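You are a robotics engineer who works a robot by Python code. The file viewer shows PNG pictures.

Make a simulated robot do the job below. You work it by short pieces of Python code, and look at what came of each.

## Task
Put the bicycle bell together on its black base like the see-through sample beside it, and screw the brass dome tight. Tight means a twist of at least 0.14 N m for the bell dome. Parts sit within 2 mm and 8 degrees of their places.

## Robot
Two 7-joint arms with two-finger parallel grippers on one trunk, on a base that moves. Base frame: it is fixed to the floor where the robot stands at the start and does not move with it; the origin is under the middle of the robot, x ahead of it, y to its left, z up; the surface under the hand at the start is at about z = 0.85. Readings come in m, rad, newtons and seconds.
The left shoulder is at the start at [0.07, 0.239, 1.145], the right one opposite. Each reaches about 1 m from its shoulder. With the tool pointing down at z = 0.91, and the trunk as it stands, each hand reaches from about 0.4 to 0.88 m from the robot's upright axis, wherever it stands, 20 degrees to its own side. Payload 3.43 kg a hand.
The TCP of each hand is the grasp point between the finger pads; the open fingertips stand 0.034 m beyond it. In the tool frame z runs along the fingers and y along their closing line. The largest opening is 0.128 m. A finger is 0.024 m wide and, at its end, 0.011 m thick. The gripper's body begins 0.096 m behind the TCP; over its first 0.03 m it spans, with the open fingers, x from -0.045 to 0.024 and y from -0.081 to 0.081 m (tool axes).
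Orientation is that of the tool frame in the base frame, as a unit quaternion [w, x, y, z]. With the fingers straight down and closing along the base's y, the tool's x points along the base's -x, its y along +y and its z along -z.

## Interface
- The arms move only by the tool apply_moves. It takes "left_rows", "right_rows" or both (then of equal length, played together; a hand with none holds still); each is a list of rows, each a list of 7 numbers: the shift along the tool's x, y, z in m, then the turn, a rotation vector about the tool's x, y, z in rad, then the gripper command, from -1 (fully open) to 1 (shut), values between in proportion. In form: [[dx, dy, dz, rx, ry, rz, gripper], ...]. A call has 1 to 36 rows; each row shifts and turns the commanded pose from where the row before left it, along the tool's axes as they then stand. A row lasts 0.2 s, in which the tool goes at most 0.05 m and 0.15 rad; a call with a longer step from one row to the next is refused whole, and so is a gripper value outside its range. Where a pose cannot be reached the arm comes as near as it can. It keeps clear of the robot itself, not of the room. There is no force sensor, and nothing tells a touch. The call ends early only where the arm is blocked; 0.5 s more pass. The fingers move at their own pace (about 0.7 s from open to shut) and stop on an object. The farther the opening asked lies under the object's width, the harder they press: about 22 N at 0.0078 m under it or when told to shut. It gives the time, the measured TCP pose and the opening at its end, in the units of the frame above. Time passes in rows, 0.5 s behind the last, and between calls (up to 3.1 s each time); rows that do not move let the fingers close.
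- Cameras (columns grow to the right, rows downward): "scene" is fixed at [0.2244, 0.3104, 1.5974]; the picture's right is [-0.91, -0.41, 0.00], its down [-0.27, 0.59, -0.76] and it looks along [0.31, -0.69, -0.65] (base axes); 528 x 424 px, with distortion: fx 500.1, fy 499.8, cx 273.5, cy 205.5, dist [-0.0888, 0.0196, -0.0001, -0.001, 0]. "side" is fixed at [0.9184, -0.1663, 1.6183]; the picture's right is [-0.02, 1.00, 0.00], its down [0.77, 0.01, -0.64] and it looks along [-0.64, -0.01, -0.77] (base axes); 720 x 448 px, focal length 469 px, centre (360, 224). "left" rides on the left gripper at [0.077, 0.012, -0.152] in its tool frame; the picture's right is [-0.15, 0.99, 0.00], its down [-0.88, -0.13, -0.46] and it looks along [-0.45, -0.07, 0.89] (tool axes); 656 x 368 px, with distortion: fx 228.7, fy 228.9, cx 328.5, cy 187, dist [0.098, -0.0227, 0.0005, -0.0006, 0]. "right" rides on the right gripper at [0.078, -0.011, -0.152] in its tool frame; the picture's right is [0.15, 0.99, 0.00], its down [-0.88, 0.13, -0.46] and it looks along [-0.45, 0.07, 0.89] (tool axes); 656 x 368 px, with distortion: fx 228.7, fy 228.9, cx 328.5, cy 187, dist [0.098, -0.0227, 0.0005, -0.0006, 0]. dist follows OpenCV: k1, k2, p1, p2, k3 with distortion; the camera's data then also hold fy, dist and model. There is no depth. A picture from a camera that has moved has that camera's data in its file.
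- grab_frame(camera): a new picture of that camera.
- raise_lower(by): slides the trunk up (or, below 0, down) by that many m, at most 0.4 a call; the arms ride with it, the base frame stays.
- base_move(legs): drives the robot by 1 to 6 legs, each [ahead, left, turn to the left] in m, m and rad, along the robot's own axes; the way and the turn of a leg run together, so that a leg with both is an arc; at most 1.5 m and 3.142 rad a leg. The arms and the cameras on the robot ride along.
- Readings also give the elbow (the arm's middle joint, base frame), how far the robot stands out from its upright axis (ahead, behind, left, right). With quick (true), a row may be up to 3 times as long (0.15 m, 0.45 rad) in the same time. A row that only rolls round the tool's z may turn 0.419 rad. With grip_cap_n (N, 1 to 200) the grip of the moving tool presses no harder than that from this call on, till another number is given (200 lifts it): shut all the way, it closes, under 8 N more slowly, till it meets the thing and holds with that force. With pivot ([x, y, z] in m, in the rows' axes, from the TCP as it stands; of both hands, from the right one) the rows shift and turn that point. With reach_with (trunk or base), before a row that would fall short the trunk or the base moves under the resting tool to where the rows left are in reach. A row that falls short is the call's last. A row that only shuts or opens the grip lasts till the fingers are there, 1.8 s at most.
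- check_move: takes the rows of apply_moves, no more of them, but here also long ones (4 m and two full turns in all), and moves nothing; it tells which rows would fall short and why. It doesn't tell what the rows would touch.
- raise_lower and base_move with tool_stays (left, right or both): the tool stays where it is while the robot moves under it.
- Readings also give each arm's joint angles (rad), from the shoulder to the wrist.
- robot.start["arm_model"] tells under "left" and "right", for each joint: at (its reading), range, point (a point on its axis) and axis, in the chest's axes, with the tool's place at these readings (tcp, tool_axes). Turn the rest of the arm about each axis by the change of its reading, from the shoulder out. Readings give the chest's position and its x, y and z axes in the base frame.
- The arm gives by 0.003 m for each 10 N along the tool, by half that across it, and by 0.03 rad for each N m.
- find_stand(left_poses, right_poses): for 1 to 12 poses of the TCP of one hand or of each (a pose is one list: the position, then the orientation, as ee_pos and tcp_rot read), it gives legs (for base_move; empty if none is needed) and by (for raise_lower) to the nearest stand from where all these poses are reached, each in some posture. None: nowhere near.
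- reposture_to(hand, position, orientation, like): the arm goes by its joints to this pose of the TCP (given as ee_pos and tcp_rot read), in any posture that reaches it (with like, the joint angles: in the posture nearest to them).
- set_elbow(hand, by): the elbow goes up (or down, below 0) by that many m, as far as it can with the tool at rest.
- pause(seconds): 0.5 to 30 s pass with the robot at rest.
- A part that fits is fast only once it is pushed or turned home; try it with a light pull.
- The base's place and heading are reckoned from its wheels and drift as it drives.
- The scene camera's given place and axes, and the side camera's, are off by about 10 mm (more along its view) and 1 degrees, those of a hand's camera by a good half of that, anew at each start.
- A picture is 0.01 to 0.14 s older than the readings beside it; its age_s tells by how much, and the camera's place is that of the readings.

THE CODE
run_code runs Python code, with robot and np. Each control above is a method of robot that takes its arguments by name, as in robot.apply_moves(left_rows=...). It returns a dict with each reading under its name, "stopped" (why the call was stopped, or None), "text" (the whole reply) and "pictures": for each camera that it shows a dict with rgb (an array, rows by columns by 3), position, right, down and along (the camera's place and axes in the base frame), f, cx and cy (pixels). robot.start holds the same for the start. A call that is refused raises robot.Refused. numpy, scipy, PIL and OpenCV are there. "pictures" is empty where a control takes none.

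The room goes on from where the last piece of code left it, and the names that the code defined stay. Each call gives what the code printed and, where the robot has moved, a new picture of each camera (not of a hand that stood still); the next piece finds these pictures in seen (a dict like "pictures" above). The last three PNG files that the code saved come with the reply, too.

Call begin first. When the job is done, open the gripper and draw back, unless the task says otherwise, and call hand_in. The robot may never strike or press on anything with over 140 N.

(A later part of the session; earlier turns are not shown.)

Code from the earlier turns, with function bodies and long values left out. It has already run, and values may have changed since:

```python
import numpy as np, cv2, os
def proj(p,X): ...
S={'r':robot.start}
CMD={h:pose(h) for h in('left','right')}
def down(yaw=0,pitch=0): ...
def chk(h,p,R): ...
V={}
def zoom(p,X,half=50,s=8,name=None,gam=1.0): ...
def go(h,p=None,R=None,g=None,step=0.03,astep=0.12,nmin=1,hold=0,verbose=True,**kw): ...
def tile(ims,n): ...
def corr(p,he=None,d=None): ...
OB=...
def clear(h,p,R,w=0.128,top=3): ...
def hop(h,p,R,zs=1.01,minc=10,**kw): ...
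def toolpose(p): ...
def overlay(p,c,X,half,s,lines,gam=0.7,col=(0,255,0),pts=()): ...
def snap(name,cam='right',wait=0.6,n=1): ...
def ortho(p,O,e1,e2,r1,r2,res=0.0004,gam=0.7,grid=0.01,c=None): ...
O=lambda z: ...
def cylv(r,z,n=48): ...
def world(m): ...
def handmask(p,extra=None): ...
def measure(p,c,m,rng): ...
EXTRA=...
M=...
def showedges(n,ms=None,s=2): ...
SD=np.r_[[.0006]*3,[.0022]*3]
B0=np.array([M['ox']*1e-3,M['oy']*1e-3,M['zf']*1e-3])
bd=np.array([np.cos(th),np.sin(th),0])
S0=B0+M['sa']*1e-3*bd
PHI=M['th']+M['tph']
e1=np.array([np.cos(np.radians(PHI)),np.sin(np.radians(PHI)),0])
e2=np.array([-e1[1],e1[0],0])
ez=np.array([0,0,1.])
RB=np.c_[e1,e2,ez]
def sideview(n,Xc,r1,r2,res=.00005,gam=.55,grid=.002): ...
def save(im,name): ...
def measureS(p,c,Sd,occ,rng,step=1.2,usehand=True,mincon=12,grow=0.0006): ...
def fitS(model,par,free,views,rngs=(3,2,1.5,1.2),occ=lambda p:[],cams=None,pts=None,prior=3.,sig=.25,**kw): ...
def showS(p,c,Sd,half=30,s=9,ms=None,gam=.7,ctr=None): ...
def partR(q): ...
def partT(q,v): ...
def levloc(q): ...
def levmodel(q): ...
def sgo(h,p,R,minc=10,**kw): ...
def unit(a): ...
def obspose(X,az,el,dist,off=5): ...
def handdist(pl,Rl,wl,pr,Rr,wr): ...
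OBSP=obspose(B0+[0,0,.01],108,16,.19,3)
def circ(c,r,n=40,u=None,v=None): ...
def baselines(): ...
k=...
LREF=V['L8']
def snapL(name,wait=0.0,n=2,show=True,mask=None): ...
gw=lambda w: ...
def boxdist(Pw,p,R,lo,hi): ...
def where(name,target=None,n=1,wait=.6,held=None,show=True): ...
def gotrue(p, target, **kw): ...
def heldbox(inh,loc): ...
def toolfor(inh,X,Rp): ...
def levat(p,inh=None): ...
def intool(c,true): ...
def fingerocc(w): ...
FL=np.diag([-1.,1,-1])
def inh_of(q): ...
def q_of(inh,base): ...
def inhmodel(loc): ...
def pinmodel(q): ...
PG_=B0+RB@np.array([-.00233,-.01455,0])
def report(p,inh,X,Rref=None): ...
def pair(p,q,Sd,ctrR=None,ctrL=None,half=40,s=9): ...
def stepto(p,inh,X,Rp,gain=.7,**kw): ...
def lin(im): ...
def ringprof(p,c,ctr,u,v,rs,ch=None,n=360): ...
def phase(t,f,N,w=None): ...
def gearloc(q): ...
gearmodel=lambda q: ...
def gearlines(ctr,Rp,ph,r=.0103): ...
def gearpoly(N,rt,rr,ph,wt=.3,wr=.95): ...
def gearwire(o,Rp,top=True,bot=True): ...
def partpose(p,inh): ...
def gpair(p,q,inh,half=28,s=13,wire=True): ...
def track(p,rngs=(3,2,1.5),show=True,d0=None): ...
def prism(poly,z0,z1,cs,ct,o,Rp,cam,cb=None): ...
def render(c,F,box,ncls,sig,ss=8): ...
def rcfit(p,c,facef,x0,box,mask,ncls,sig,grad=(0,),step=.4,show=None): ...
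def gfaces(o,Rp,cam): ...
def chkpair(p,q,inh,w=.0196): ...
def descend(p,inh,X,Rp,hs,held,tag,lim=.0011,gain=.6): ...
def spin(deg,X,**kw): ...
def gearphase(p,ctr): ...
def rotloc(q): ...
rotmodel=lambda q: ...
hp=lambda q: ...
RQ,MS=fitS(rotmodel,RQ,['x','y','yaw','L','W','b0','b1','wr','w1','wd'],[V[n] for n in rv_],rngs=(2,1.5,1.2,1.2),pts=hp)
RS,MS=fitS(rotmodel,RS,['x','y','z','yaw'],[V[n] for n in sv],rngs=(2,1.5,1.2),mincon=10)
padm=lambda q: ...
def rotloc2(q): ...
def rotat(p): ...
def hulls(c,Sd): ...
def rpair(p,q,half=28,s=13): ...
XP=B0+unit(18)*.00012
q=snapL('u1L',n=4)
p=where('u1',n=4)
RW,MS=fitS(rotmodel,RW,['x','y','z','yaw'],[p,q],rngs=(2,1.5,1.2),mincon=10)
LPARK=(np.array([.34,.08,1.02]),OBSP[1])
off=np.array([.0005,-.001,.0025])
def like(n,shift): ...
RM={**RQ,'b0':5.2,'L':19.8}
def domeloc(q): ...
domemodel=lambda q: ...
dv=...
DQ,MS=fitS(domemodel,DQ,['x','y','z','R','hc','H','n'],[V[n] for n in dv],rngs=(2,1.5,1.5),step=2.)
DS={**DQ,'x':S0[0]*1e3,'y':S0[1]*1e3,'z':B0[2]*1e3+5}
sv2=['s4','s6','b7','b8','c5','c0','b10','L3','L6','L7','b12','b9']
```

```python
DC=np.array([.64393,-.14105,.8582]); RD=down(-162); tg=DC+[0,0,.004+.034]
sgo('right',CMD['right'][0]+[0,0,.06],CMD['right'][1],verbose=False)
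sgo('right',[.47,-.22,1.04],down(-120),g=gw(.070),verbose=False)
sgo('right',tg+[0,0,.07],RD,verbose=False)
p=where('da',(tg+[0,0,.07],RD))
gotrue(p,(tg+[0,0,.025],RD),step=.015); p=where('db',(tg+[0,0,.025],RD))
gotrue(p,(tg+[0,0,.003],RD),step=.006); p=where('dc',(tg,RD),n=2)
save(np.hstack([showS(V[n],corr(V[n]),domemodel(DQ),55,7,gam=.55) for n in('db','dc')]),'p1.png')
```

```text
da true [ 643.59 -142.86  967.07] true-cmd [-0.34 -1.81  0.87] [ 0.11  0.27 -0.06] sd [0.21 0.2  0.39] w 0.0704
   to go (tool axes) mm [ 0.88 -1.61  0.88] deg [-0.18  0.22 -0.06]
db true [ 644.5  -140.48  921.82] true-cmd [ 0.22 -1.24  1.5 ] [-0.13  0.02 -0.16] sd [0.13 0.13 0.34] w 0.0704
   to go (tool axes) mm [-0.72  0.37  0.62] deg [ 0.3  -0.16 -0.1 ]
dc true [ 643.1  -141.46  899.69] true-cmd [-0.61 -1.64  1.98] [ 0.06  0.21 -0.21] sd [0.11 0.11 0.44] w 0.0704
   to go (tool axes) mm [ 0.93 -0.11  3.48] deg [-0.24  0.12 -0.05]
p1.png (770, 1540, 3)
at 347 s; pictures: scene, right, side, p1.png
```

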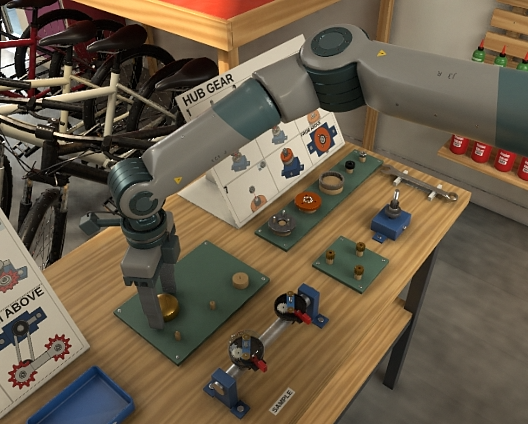

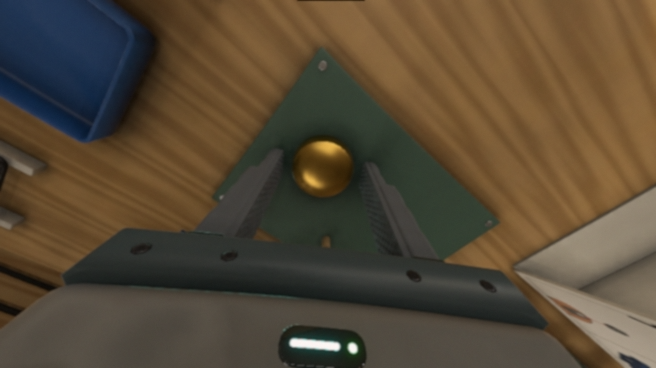

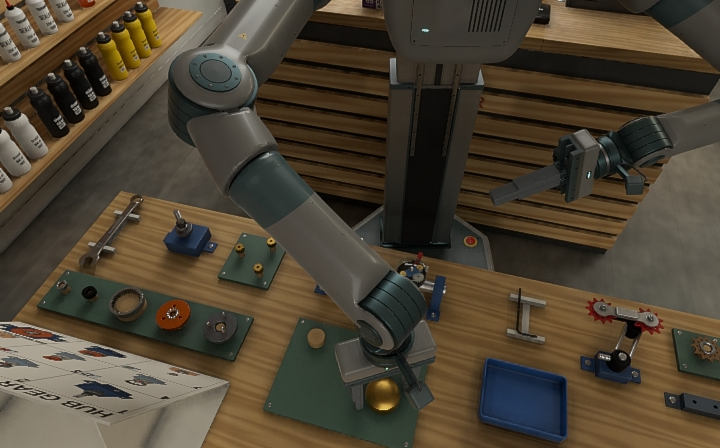

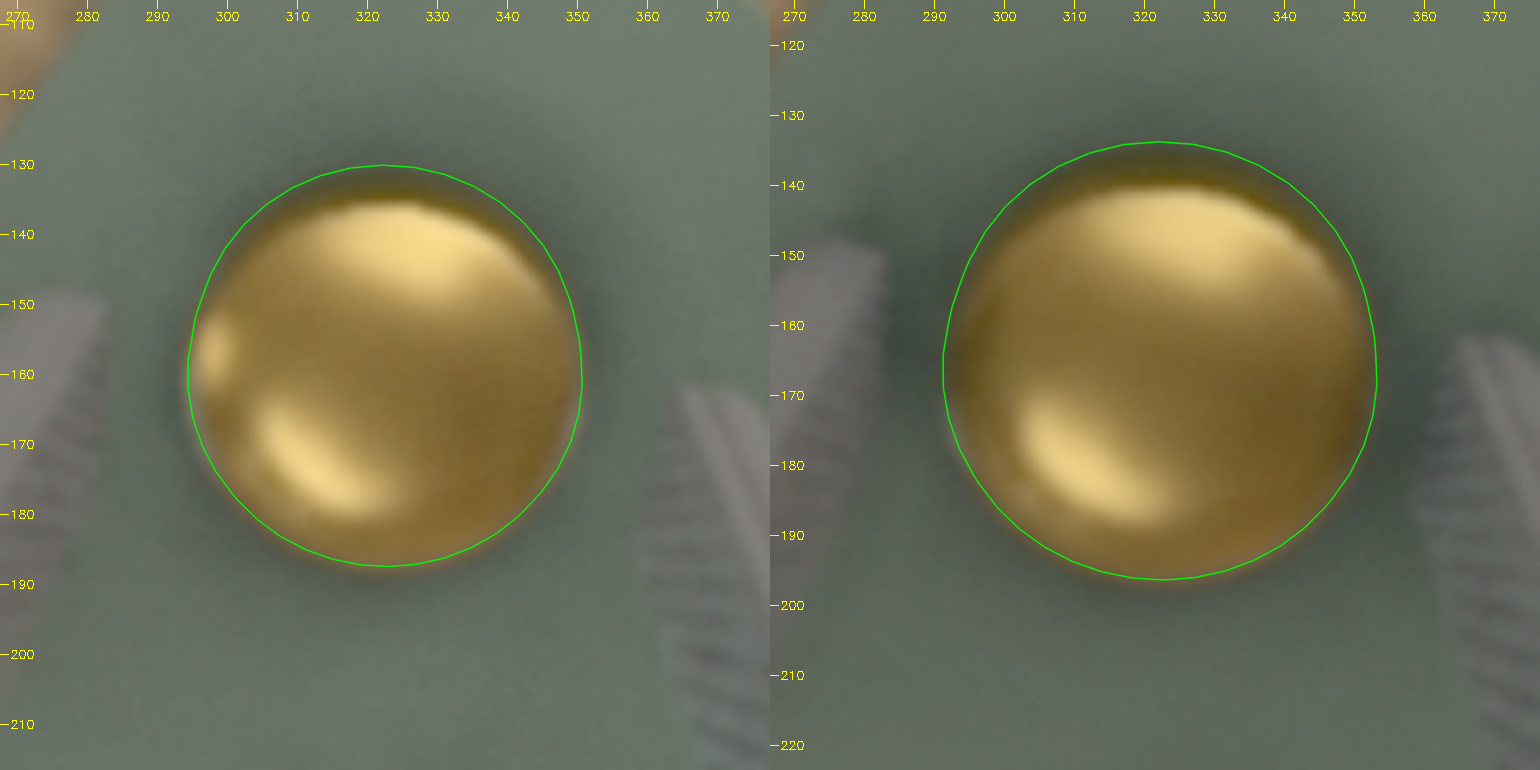

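```python
import inspect
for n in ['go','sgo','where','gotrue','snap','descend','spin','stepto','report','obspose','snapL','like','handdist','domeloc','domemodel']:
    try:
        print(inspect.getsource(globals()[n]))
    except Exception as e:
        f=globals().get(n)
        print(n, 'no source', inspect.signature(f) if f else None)
print(CMD)
print({k:v for k,v in S['r'].items() if k not in ('text','pictures')})
```

```text
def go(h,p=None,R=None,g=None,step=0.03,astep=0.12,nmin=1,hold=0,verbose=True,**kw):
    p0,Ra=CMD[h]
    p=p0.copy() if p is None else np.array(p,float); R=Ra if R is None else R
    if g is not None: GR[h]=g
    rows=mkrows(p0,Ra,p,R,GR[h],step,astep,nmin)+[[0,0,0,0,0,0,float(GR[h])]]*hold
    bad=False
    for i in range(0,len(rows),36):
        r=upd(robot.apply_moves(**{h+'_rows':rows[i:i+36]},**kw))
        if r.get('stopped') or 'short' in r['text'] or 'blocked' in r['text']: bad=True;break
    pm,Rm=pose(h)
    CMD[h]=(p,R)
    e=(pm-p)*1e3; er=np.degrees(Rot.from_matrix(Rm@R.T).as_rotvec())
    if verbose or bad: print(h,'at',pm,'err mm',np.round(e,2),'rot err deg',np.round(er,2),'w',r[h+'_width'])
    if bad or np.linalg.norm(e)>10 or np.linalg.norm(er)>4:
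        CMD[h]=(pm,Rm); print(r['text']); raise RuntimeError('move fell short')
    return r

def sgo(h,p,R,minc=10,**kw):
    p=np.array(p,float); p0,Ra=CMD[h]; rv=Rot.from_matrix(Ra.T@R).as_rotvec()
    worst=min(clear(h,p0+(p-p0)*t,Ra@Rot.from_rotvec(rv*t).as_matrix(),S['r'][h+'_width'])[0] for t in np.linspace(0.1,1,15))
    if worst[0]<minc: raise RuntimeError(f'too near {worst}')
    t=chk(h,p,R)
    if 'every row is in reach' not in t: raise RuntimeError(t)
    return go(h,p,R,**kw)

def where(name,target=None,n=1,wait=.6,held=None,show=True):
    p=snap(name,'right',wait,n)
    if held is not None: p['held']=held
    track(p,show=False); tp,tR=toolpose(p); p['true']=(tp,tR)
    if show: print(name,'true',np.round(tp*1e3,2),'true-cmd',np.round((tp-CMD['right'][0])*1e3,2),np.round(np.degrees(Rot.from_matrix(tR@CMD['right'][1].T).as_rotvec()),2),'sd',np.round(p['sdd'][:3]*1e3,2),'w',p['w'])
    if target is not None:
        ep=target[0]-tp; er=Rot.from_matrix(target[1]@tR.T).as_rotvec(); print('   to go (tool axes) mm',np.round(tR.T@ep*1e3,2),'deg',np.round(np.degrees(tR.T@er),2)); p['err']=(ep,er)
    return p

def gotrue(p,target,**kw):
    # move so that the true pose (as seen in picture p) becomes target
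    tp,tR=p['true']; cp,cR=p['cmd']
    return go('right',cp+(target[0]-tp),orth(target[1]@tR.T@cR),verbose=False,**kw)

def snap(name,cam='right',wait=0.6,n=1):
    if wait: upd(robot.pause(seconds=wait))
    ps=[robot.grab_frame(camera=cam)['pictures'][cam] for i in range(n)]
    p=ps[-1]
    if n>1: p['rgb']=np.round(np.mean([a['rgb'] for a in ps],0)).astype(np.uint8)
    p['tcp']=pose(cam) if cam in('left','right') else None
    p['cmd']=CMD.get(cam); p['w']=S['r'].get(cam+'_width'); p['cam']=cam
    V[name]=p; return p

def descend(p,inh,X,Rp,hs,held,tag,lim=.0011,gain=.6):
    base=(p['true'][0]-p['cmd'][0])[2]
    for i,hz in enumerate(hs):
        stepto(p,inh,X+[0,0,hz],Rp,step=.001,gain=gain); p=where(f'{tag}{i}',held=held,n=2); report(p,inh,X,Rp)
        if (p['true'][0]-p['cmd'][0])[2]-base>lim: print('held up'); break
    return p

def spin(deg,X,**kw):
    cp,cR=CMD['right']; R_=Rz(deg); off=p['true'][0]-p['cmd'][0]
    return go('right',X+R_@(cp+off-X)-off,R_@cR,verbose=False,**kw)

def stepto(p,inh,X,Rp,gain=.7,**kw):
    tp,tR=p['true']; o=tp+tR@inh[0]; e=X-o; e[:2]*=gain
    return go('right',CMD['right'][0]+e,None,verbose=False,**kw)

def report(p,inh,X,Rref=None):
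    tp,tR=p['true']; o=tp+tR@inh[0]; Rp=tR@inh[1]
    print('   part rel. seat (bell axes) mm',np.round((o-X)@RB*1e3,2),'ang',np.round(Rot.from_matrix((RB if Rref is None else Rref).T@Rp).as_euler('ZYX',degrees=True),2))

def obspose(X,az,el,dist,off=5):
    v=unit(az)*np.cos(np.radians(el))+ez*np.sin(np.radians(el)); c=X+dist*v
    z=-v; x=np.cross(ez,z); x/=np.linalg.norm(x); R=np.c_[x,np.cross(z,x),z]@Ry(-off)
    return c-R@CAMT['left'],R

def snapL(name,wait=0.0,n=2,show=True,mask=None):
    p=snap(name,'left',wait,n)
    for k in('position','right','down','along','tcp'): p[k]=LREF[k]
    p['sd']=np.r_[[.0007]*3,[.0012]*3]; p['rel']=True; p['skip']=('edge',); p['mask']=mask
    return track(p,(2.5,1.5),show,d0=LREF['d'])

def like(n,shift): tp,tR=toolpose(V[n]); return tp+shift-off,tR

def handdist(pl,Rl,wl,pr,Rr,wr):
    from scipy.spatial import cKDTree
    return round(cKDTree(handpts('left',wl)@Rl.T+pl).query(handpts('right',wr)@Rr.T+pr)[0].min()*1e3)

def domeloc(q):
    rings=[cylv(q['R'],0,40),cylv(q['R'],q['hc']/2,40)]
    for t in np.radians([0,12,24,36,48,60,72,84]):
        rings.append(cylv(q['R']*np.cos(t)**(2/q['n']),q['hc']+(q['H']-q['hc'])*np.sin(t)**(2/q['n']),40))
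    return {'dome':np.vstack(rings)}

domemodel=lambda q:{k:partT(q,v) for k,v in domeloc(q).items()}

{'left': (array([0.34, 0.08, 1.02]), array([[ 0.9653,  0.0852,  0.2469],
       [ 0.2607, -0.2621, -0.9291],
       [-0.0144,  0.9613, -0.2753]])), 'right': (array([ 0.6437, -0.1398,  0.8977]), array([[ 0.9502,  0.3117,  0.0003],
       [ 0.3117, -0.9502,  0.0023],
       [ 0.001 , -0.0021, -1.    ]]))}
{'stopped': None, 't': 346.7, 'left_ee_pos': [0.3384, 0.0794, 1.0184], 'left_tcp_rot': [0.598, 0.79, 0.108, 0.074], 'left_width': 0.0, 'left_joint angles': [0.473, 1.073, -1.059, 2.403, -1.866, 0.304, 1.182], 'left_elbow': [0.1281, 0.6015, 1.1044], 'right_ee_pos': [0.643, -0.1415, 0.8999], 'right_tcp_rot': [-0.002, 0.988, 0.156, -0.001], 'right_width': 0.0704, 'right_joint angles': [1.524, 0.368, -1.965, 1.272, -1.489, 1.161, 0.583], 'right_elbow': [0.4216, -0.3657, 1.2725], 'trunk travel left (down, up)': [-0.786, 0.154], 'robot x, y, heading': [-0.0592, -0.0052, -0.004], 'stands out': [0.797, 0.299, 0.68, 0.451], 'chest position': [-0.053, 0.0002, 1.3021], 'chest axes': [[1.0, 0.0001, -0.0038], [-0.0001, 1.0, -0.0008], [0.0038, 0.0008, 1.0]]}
at 347 s; pictures: none, as the robot has not moved
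```

```python
p=V['dc']
gotrue(p,(tg,RD),step=.002)
p=where('dd',(tg,RD),n=2)
save(p['rgb'],'a')
print(OB.keys() if hasattr(OB,'keys') else OB)
print(EXTRA.keys())
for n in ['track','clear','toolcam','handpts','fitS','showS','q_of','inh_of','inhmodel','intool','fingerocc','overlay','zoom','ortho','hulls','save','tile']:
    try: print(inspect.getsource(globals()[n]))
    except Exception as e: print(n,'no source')
```

```text
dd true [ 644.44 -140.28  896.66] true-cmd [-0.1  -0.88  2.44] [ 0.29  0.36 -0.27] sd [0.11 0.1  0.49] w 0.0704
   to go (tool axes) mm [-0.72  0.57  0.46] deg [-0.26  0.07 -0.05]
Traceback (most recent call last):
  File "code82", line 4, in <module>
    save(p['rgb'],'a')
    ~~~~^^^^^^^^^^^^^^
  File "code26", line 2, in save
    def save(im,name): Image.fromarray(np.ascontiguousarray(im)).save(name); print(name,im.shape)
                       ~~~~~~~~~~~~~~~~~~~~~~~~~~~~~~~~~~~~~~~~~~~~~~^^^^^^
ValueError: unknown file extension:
at 348 s; pictures: scene, right, side
```

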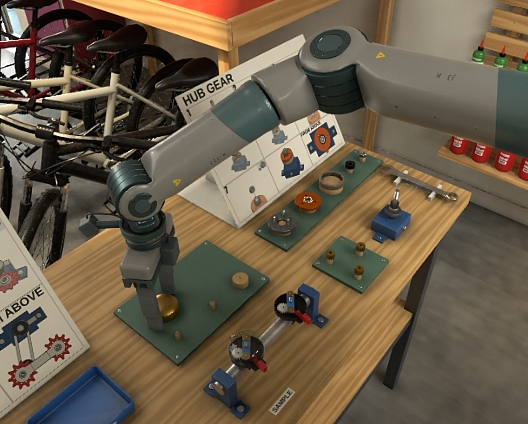

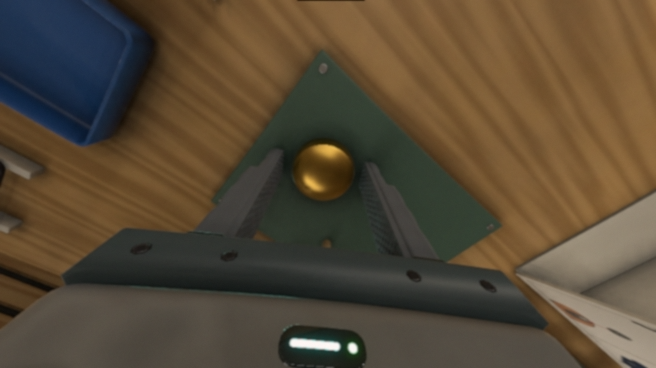

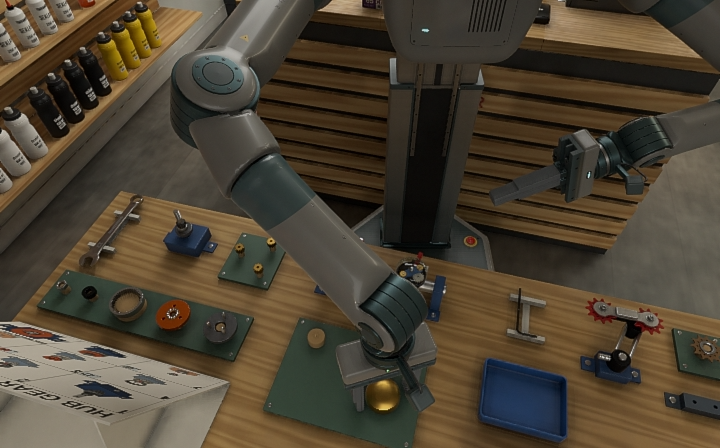

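```python
gotrue(p,(tg,RD),step=.002)
p=where('de',(tg,RD),n=2)
c=corr(p)
a=overlay(p,c,DC+[0,0,.01],55,7,hulls(c,domemodel(DQ)))
go('right',g=gw(.061))
go('right',g=1.,hold=3,grip_cap_n=12)
p=where('df',(tg,RD),n=2)
c=corr(p)
b=overlay(p,c,DC+[0,0,.01],55,7,hulls(c,domemodel(DQ)))
save(np.hstack([a,b]),'a.png')
```

```text
de true [ 643.99 -141.43  896.62] true-cmd [-0.04 -1.26  2.86] [ 0.03  0.36 -0.35] sd [0.11 0.11 0.52] w 0.0704
   to go (tool axes) mm [ 0.06 -0.39  0.41] deg [ 0.25  0.08 -0.08]
right at [ 0.6448 -0.1423  0.8957] err mm [ 0.77 -2.13  1.94] rot err deg [-0.18  0.4   0.03] w 0.0614
right at [ 0.6449 -0.1423  0.8961] err mm [ 0.87 -2.13  2.34] rot err deg [-0.03  0.19 -0.32] w 0.0556
df true [ 644.25 -142.    895.35] true-cmd [ 0.21 -1.83  1.59] [-0.03  0.1  -0.31] sd [0.1  0.09 0.32] w 0.0556
   to go (tool axes) mm [-0.   -1.   -0.86] deg [ 0.39 -0.15 -0.04]
a.png (770, 1540, 3)
at 352 s; pictures: scene, right, side, a.png
```

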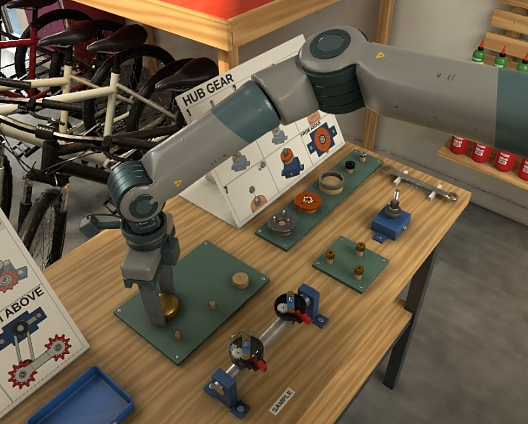

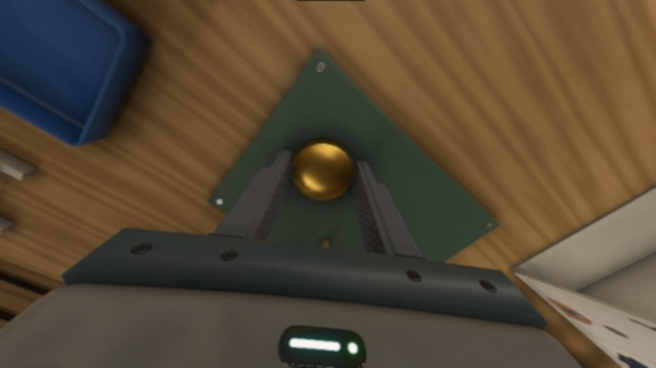

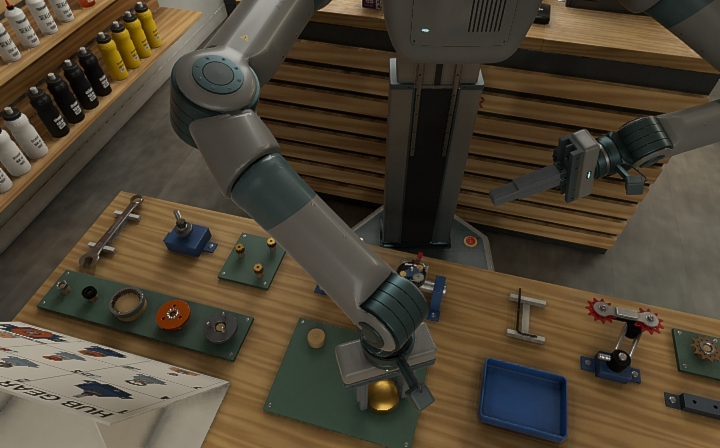

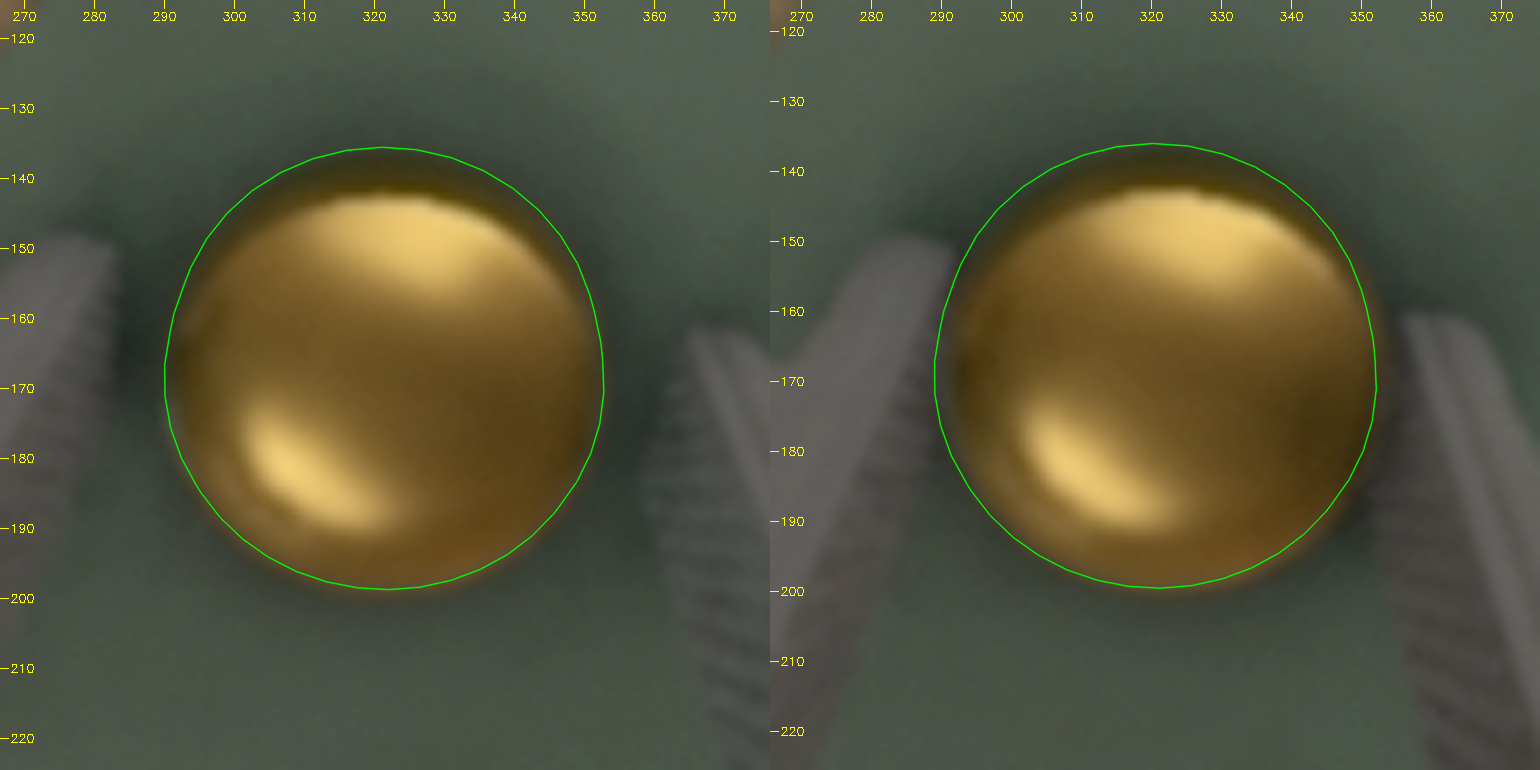

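```python
cp,cR=CMD['right']
go('right',cp+[0,0,.006],step=.002)
p=snap('dg','right',.5,1)
go('right',cp+[0,0,.05],step=.008)
p2=snap('dh','right',.5,2)
save(np.hstack([zoom(q,(322,168),55,7,gam=.7) for q in (p,p2)]),'a.png')
```

```text
right at [ 0.6447 -0.1415  0.9012] err mm [ 0.67 -1.33  1.44] rot err deg [-0.03  0.19 -0.32] w 0.0556
right at [ 0.6438 -0.141   0.9445] err mm [-0.23 -0.83  0.74] rot err deg [-0.03  0.19 -0.32] w 0.0556
a.png (770, 1540, 3)
at 355 s; pictures: scene, right, side, a.png
```

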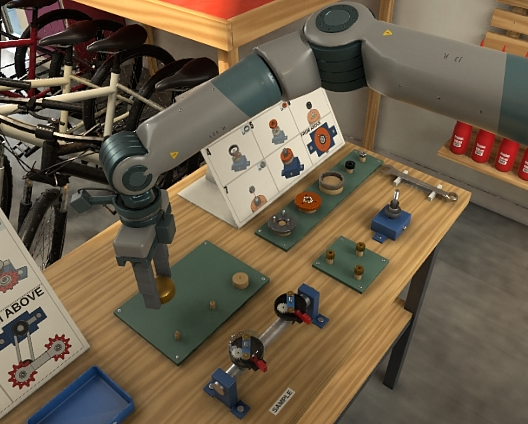

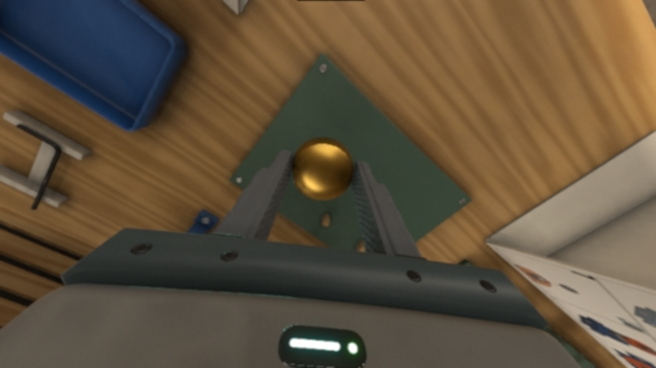

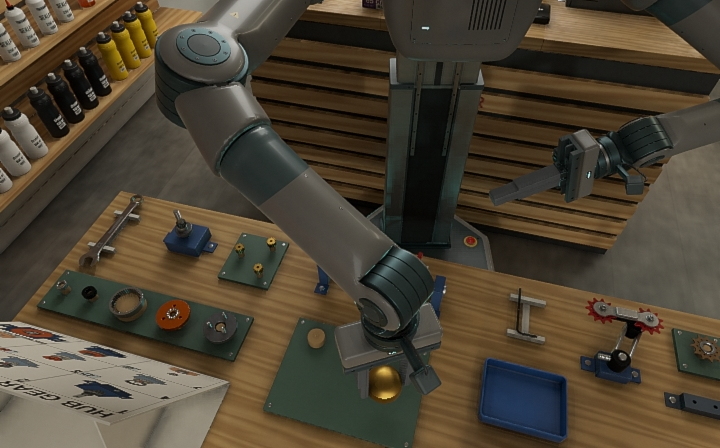

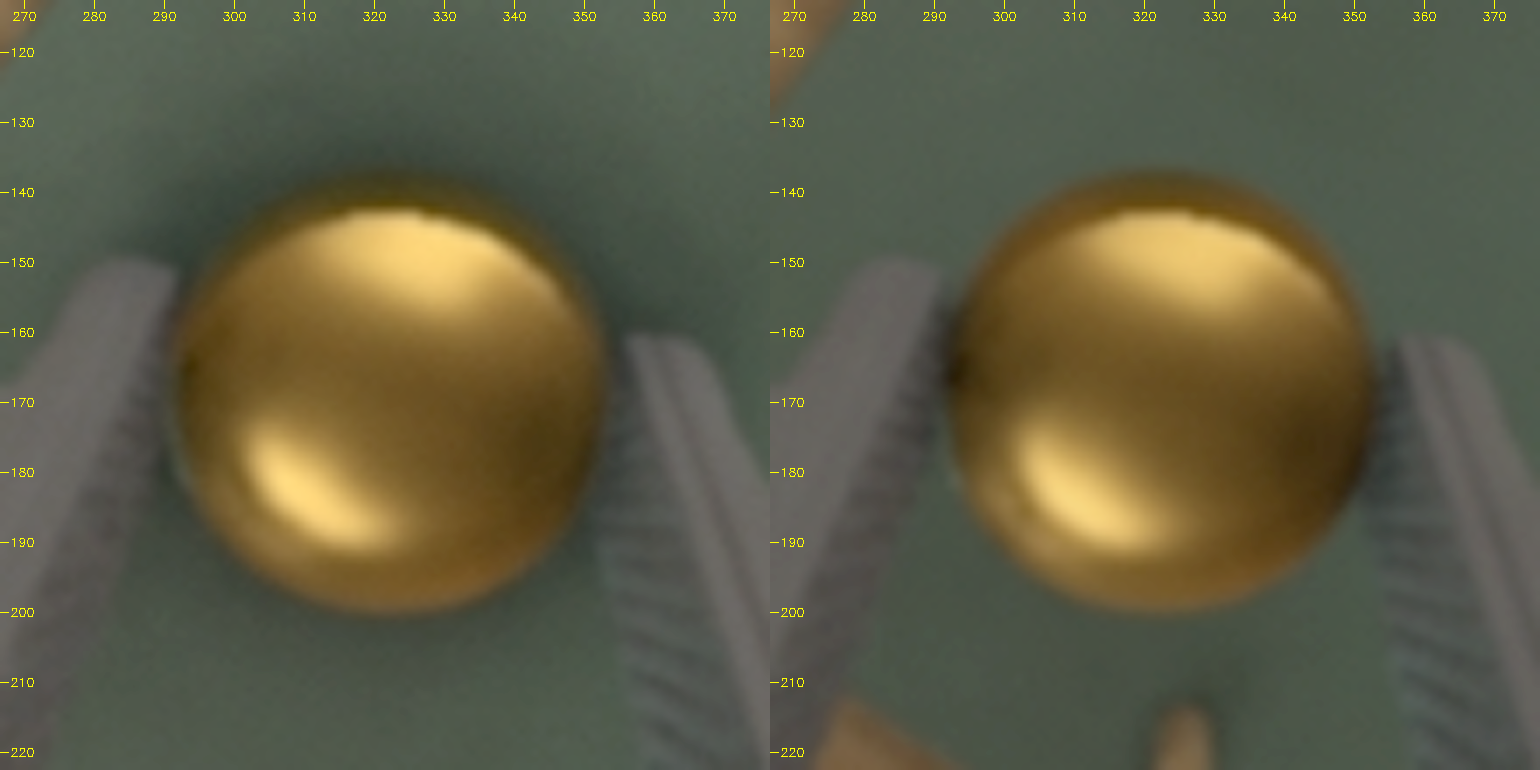

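```python
EXTRA.pop('dome',None); OB.pop('dome',None)
for az,el,dist in [(108,10,.24),(108,8,.24),(108,10,.22),(108,10,.26),(108,6,.25)]:
    o=obspose(B0+[0,0,.015],az,el,dist,3)
    print(az,el,dist,np.round(o[0],3),clear('left',*o,0),[handdist(*o,0,B0+[0,0,.043],down(y),.08) for y in range(30,-271,-30)])
    print(chk('left',*o)[:200])
print(LREF['d'], LREF['sd'] if 'sd' in LREF else None, SD)
```

```text
108 10 0.24 [ 0.314 -0.136  0.939] [(45.0, 'blev'), (49.4, 'table'), (64.0, 'base')] [53, 77, 83, 60, 41, 41, 53, 77, 83, 60, 41]
every row is in reach
108 8 0.24 [ 0.314 -0.136  0.936] [(44.8, 'blev'), (45.7, 'table'), (64.0, 'base')] [53, 77, 84, 60, 41, 41, 53, 77, 84, 60, 41]
every row is in reach
108 10 0.22 [ 0.32  -0.154  0.936] [(34.9, 'blev'), (38.4, 'table'), (53.2, 'base')] [51, 74, 66, 42, 30, 32, 51, 64, 66, 42, 30]
every row is in reach
108 10 0.26 [ 0.308 -0.117  0.942] [(56.8, 'blev'), (60.4, 'table'), (74.0, 'hex')] [59, 83, 101, 78, 57, 55, 59, 83, 101, 78, 57]
every row is in reach
108 6 0.25 [ 0.311 -0.126  0.934] [(48.2, 'table'), (50.2, 'blev'), (59.9, 'hex')] [55, 80, 93, 70, 49, 48, 55, 80, 93, 70, 49]
every row is in reach
[ 0.0008  0.0025 -0.001   0.0015 -0.0011  0.001 ] [0.0048 0.0048 0.0048 0.0176 0.0176 0.0176] [0.0006 0.0006 0.0006 0.0022 0.0022 0.0022]
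at 355 s; pictures: scene, side
```

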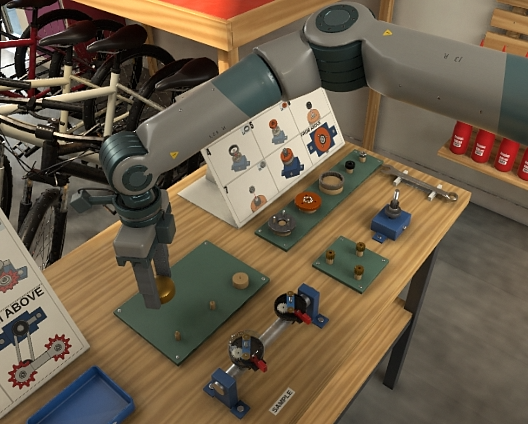

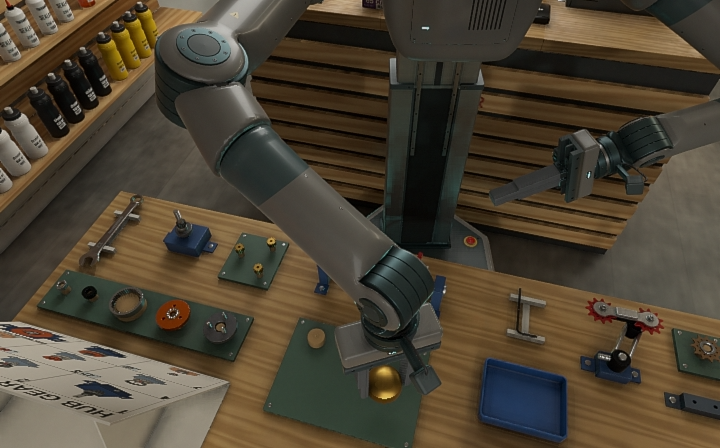

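```python
OBS2=obspose(B0+[0,0,.015],108,9,.22,3)
sgo('left',OBS2[0]+[-.02,.04,.03],OBS2[1],verbose=False)
sgo('left',*OBS2,step=.015)
pl=snap('L2','left',1.0,3)
pl['sd']=SD*8; pl['skip']=('edge',)
c=corr(pl,d=LREF['d'])
save(np.hstack([overlay(pl,c,B0+[0,0,.01],55,7,hulls(c,world(M))),zoom(pl,proj(c,B0+[0,0,.01])[0],55,7,gam=.6)]),'a.png')
```

```text
left at [ 0.3177 -0.1553  0.9346] err mm [-2.25 -0.97  0.33] rot err deg [ 0.08 -0.08 -0.09] w 0.0
a.png (770, 1540, 3)
at 360 s; pictures: scene, left, side, a.png
```

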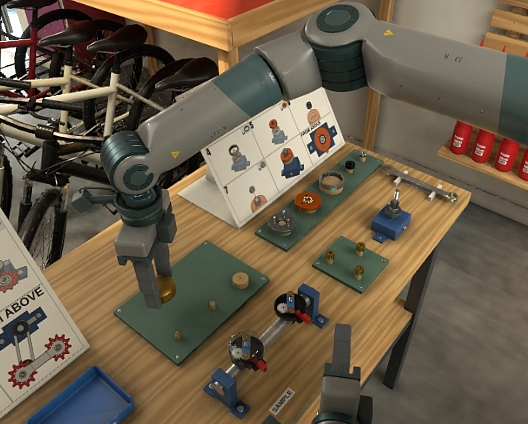

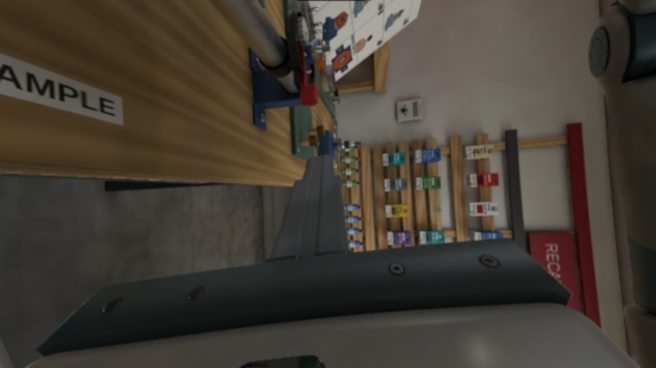

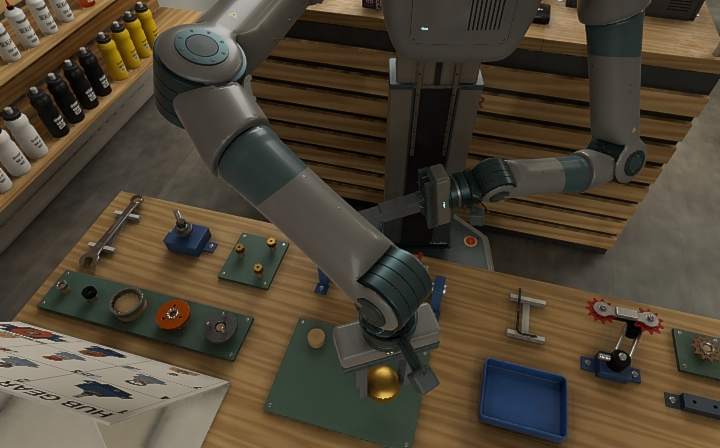

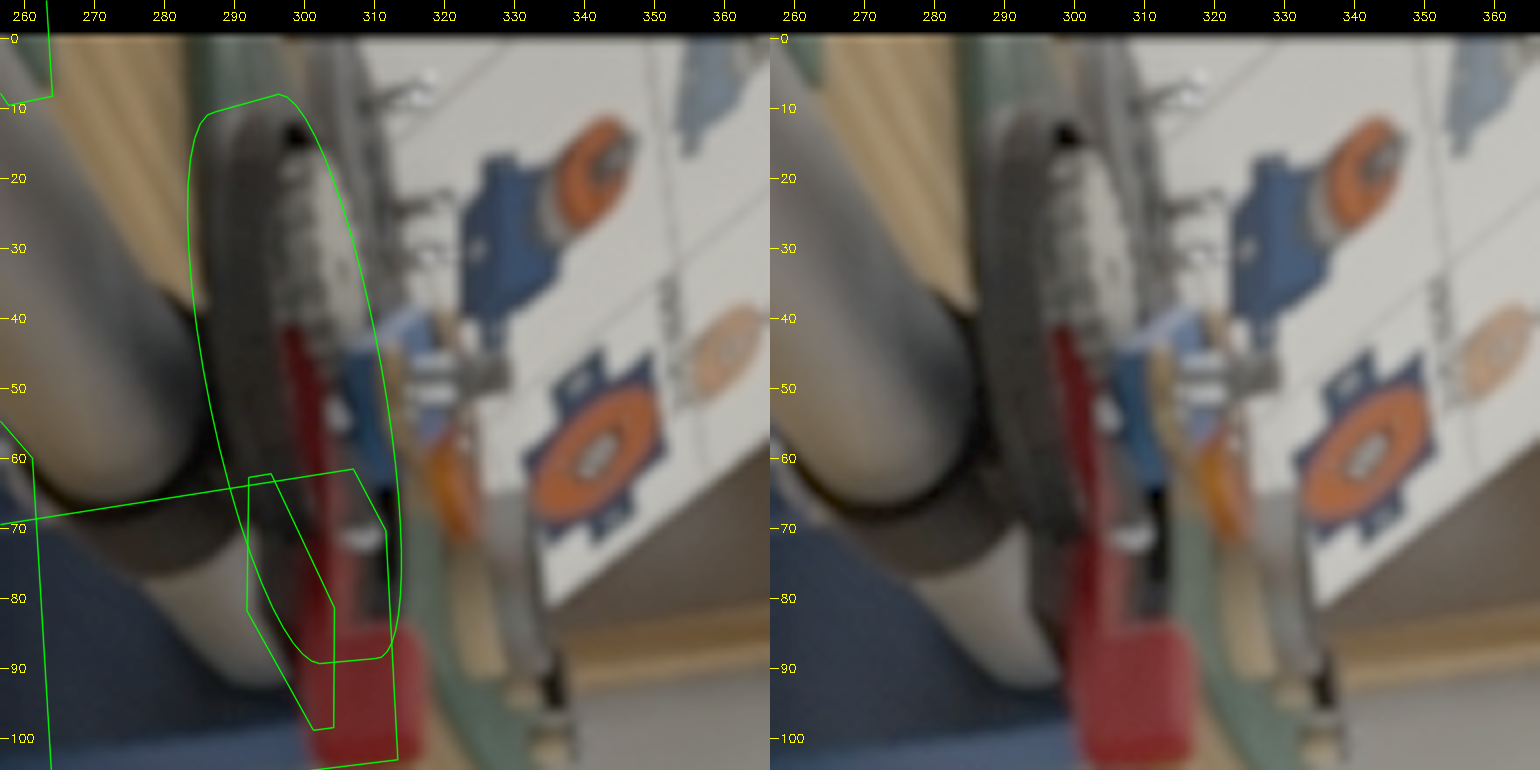

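```python
cp,cR=CMD['right']
sgo('right',[cp[0],cp[1],1.04],cR,verbose=False)
sgo('right',[B0[0],B0[1],1.04],cR,step=.025)
IND=(np.array([0,0,.0372]),FL)
HD=lambda: 0
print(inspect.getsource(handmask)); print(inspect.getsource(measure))
print(type(V.get('st0',{}).get('held')), [k for k in V if 'held' in V[k]][:5])
k=[k for k in V if 'held' in V[k]][-1]; print(k, type(V[k]['held']), len(V[k]['held']))
```

```text
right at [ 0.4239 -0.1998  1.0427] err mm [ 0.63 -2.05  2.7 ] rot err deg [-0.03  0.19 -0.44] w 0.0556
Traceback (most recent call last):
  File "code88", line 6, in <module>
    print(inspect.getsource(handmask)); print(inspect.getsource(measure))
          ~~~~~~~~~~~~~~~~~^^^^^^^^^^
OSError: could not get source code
at 365 s; pictures: scene, right, side
```

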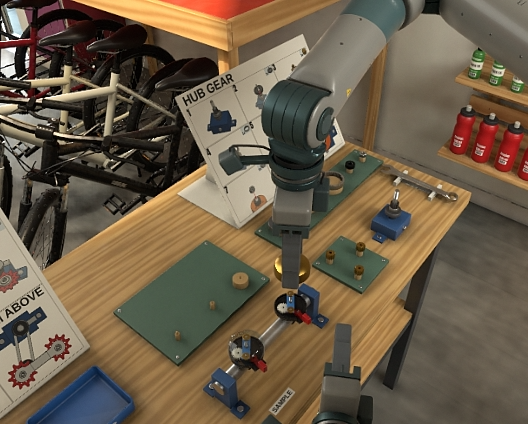

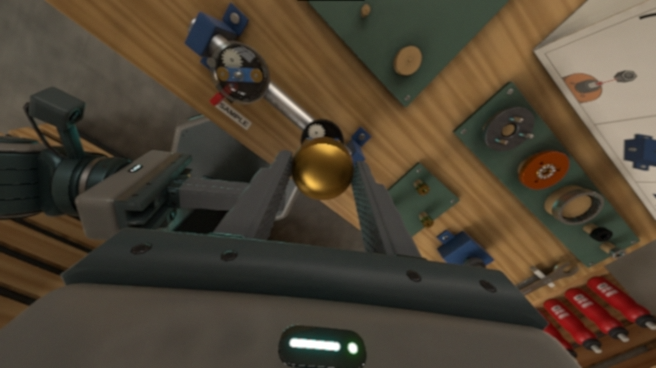

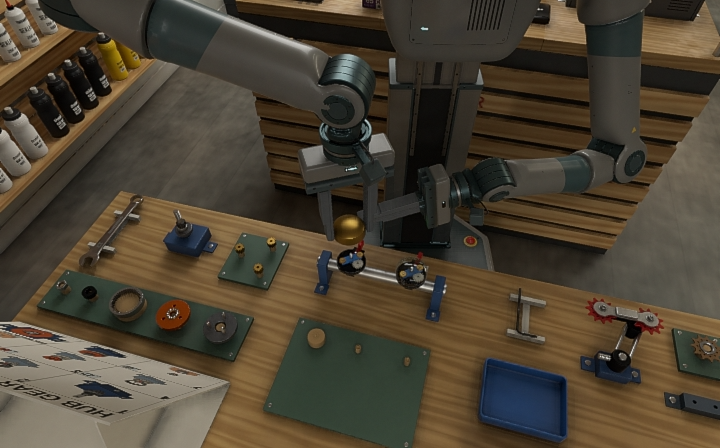

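```python
k=[k for k in V if 'held' in V[k]][-1]; h=V[k]['held']; print(k, type(h), np.shape(h) if not isinstance(h,dict) else h.keys()); print(np.round(np.array(h)[:6],4) if not isinstance(h,dict) else '')
pl=snap('L3','left',.5,4)
c=corr(pl,d=LREF['d'])
X=np.array([B0[0],B0[1],1.04-.03])
im=zoom(pl,proj(c,X)[0],60,8,gam=.6)
save(np.rot90(im),'a.png')
save(np.rot90(pl['rgb']),'b.png')
```

```text
rs2 <class 'list'> (1, 8, 3)
[[[-0.0236  0.007   0.04  ]
  [ 0.0224  0.007   0.04  ]
  [ 0.0224 -0.007   0.04  ]
  [-0.0236 -0.007   0.04  ]
  [-0.0236  0.007   0.028 ]
  [ 0.0224  0.007   0.028 ]
  [ 0.0224 -0.007   0.028 ]
  [-0.0236 -0.007   0.028 ]]]
a.png (960, 960, 3)
b.png (656, 368, 3)
at 366 s; pictures: scene, side, a.png, b.png
```

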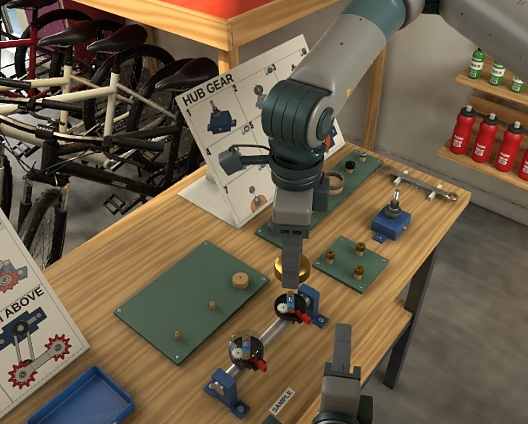

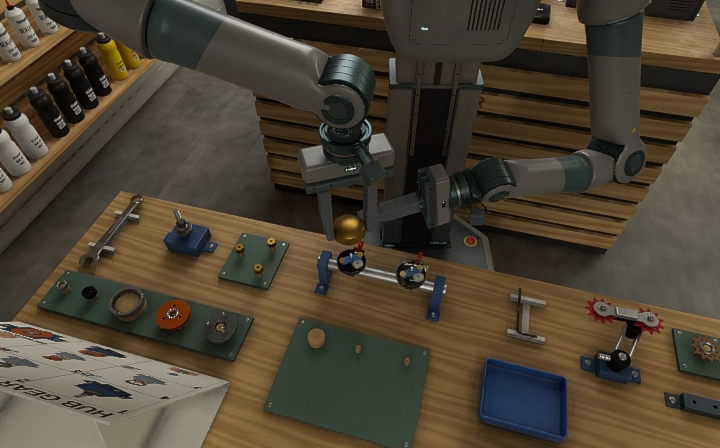

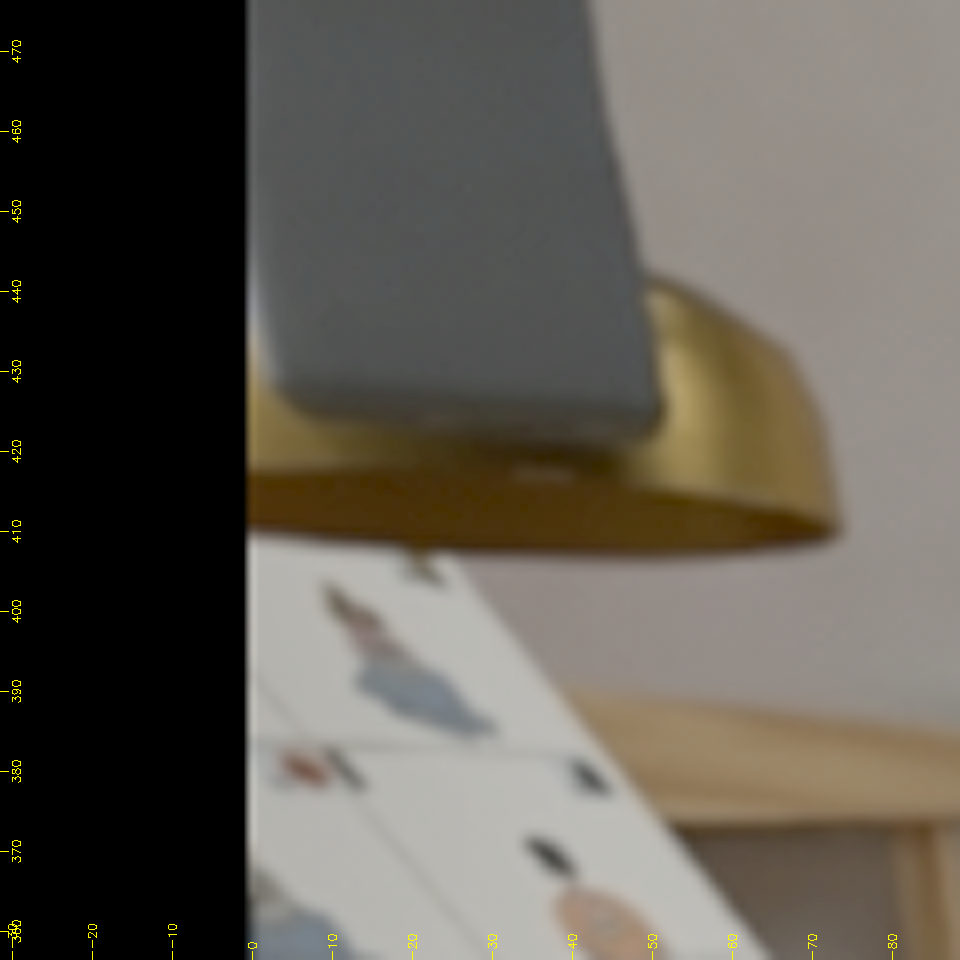

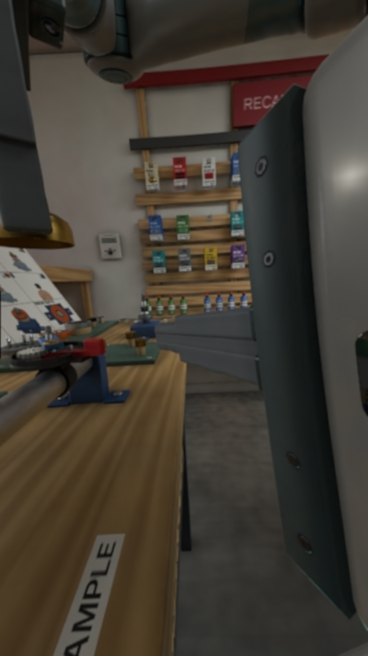

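```python
for o_,d_ in [(6,.22),(8,.23),(7,.22)]:
    o=obspose(B0+[0,0,.015],108,9,d_,o_)
    print(o_,d_,np.round(o[0],3),clear('left',*o,0),[handdist(*o,0,B0+[0,0,.043],down(y),.08) for y in range(30,-271,-30)])
OBS2=obspose(B0+[0,0,.015],108,9,.225,6)
print([handdist(*OBS2,0,B0+[0,0,.043],down(y),.08) for y in range(30,-271,-30)])
sgo('left',*OBS2,step=.01)
HDm=[cylv(29,0,16)*1e-3+[0,0,.038],]
HDm=[np.vstack([cylv(29,0,16),cylv(29,-14,16),cylv(18,-24,16)])*1e-3+[0,0,.0375]]
go('right',[XP[0],XP[1]+.0015,B0[2]+.036+.037],step=.015)
p=where('dm0',held=HDm,n=2); report(p,IND,XP)
pl=snap('L4','left',.3,4)
c=corr(pl,d=LREF['d'])
save(np.rot90(zoom(pl,proj(c,B0+[0,0,.025])[0],60,8,gam=.6)),'a.png')
```

```text
6 0.22 [ 0.311 -0.152  0.935] [(40.0, 'table'), (45.2, 'blev'), (63.4, 'base')] [60, 80, 75, 51, 41, 42, 60, 69, 75, 51, 41]
8 0.23 [ 0.303 -0.141  0.937] [(47.8, 'table'), (56.6, 'blev'), (67.7, 'hex')] [68, 89, 89, 65, 52, 52, 68, 79, 89, 65, 52]
7 0.22 [ 0.308 -0.152  0.935] [(41.2, 'table'), (48.6, 'blev'), (66.6, 'sample')] [63, 81, 78, 54, 44, 45, 63, 70, 78, 54, 44]
[61, 83, 79, 55, 43, 43, 61, 73, 79, 55, 43]
left at [ 0.3104 -0.1475  0.9349] err mm [ 0.64  0.12 -0.88] rot err deg [ 0.15 -0.25  0.19] w 0.0
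right at [ 0.4229 -0.1978  0.9955] err mm [-0.49 -1.59  2.67] rot err deg [-0.03  0.19 -0.44] w 0.0556
dm0 true [ 422.54 -196.99  995.33] true-cmd [-0.85 -0.77  2.5 ] [-0.16  0.15 -0.27] sd [0.12 0.27 0.21] w 0.0556
   part rel. seat (bell axes) mm [ 0.83 -0.09 38.31] ang [43.35  0.06  0.49]
Traceback (most recent call last):
  File "code90", line 11, in <module>
    pl=snap('L4','left',.3,4)
  File "code21", line 3, in snap
    if wait: upd(robot.pause(seconds=wait))
                 ~~~~~~~~~~~^^^^^^^^^^^^^^
Refused: 0.3 is not a number from 0.5 to 30
at 368 s; pictures: scene, right, left, side
```

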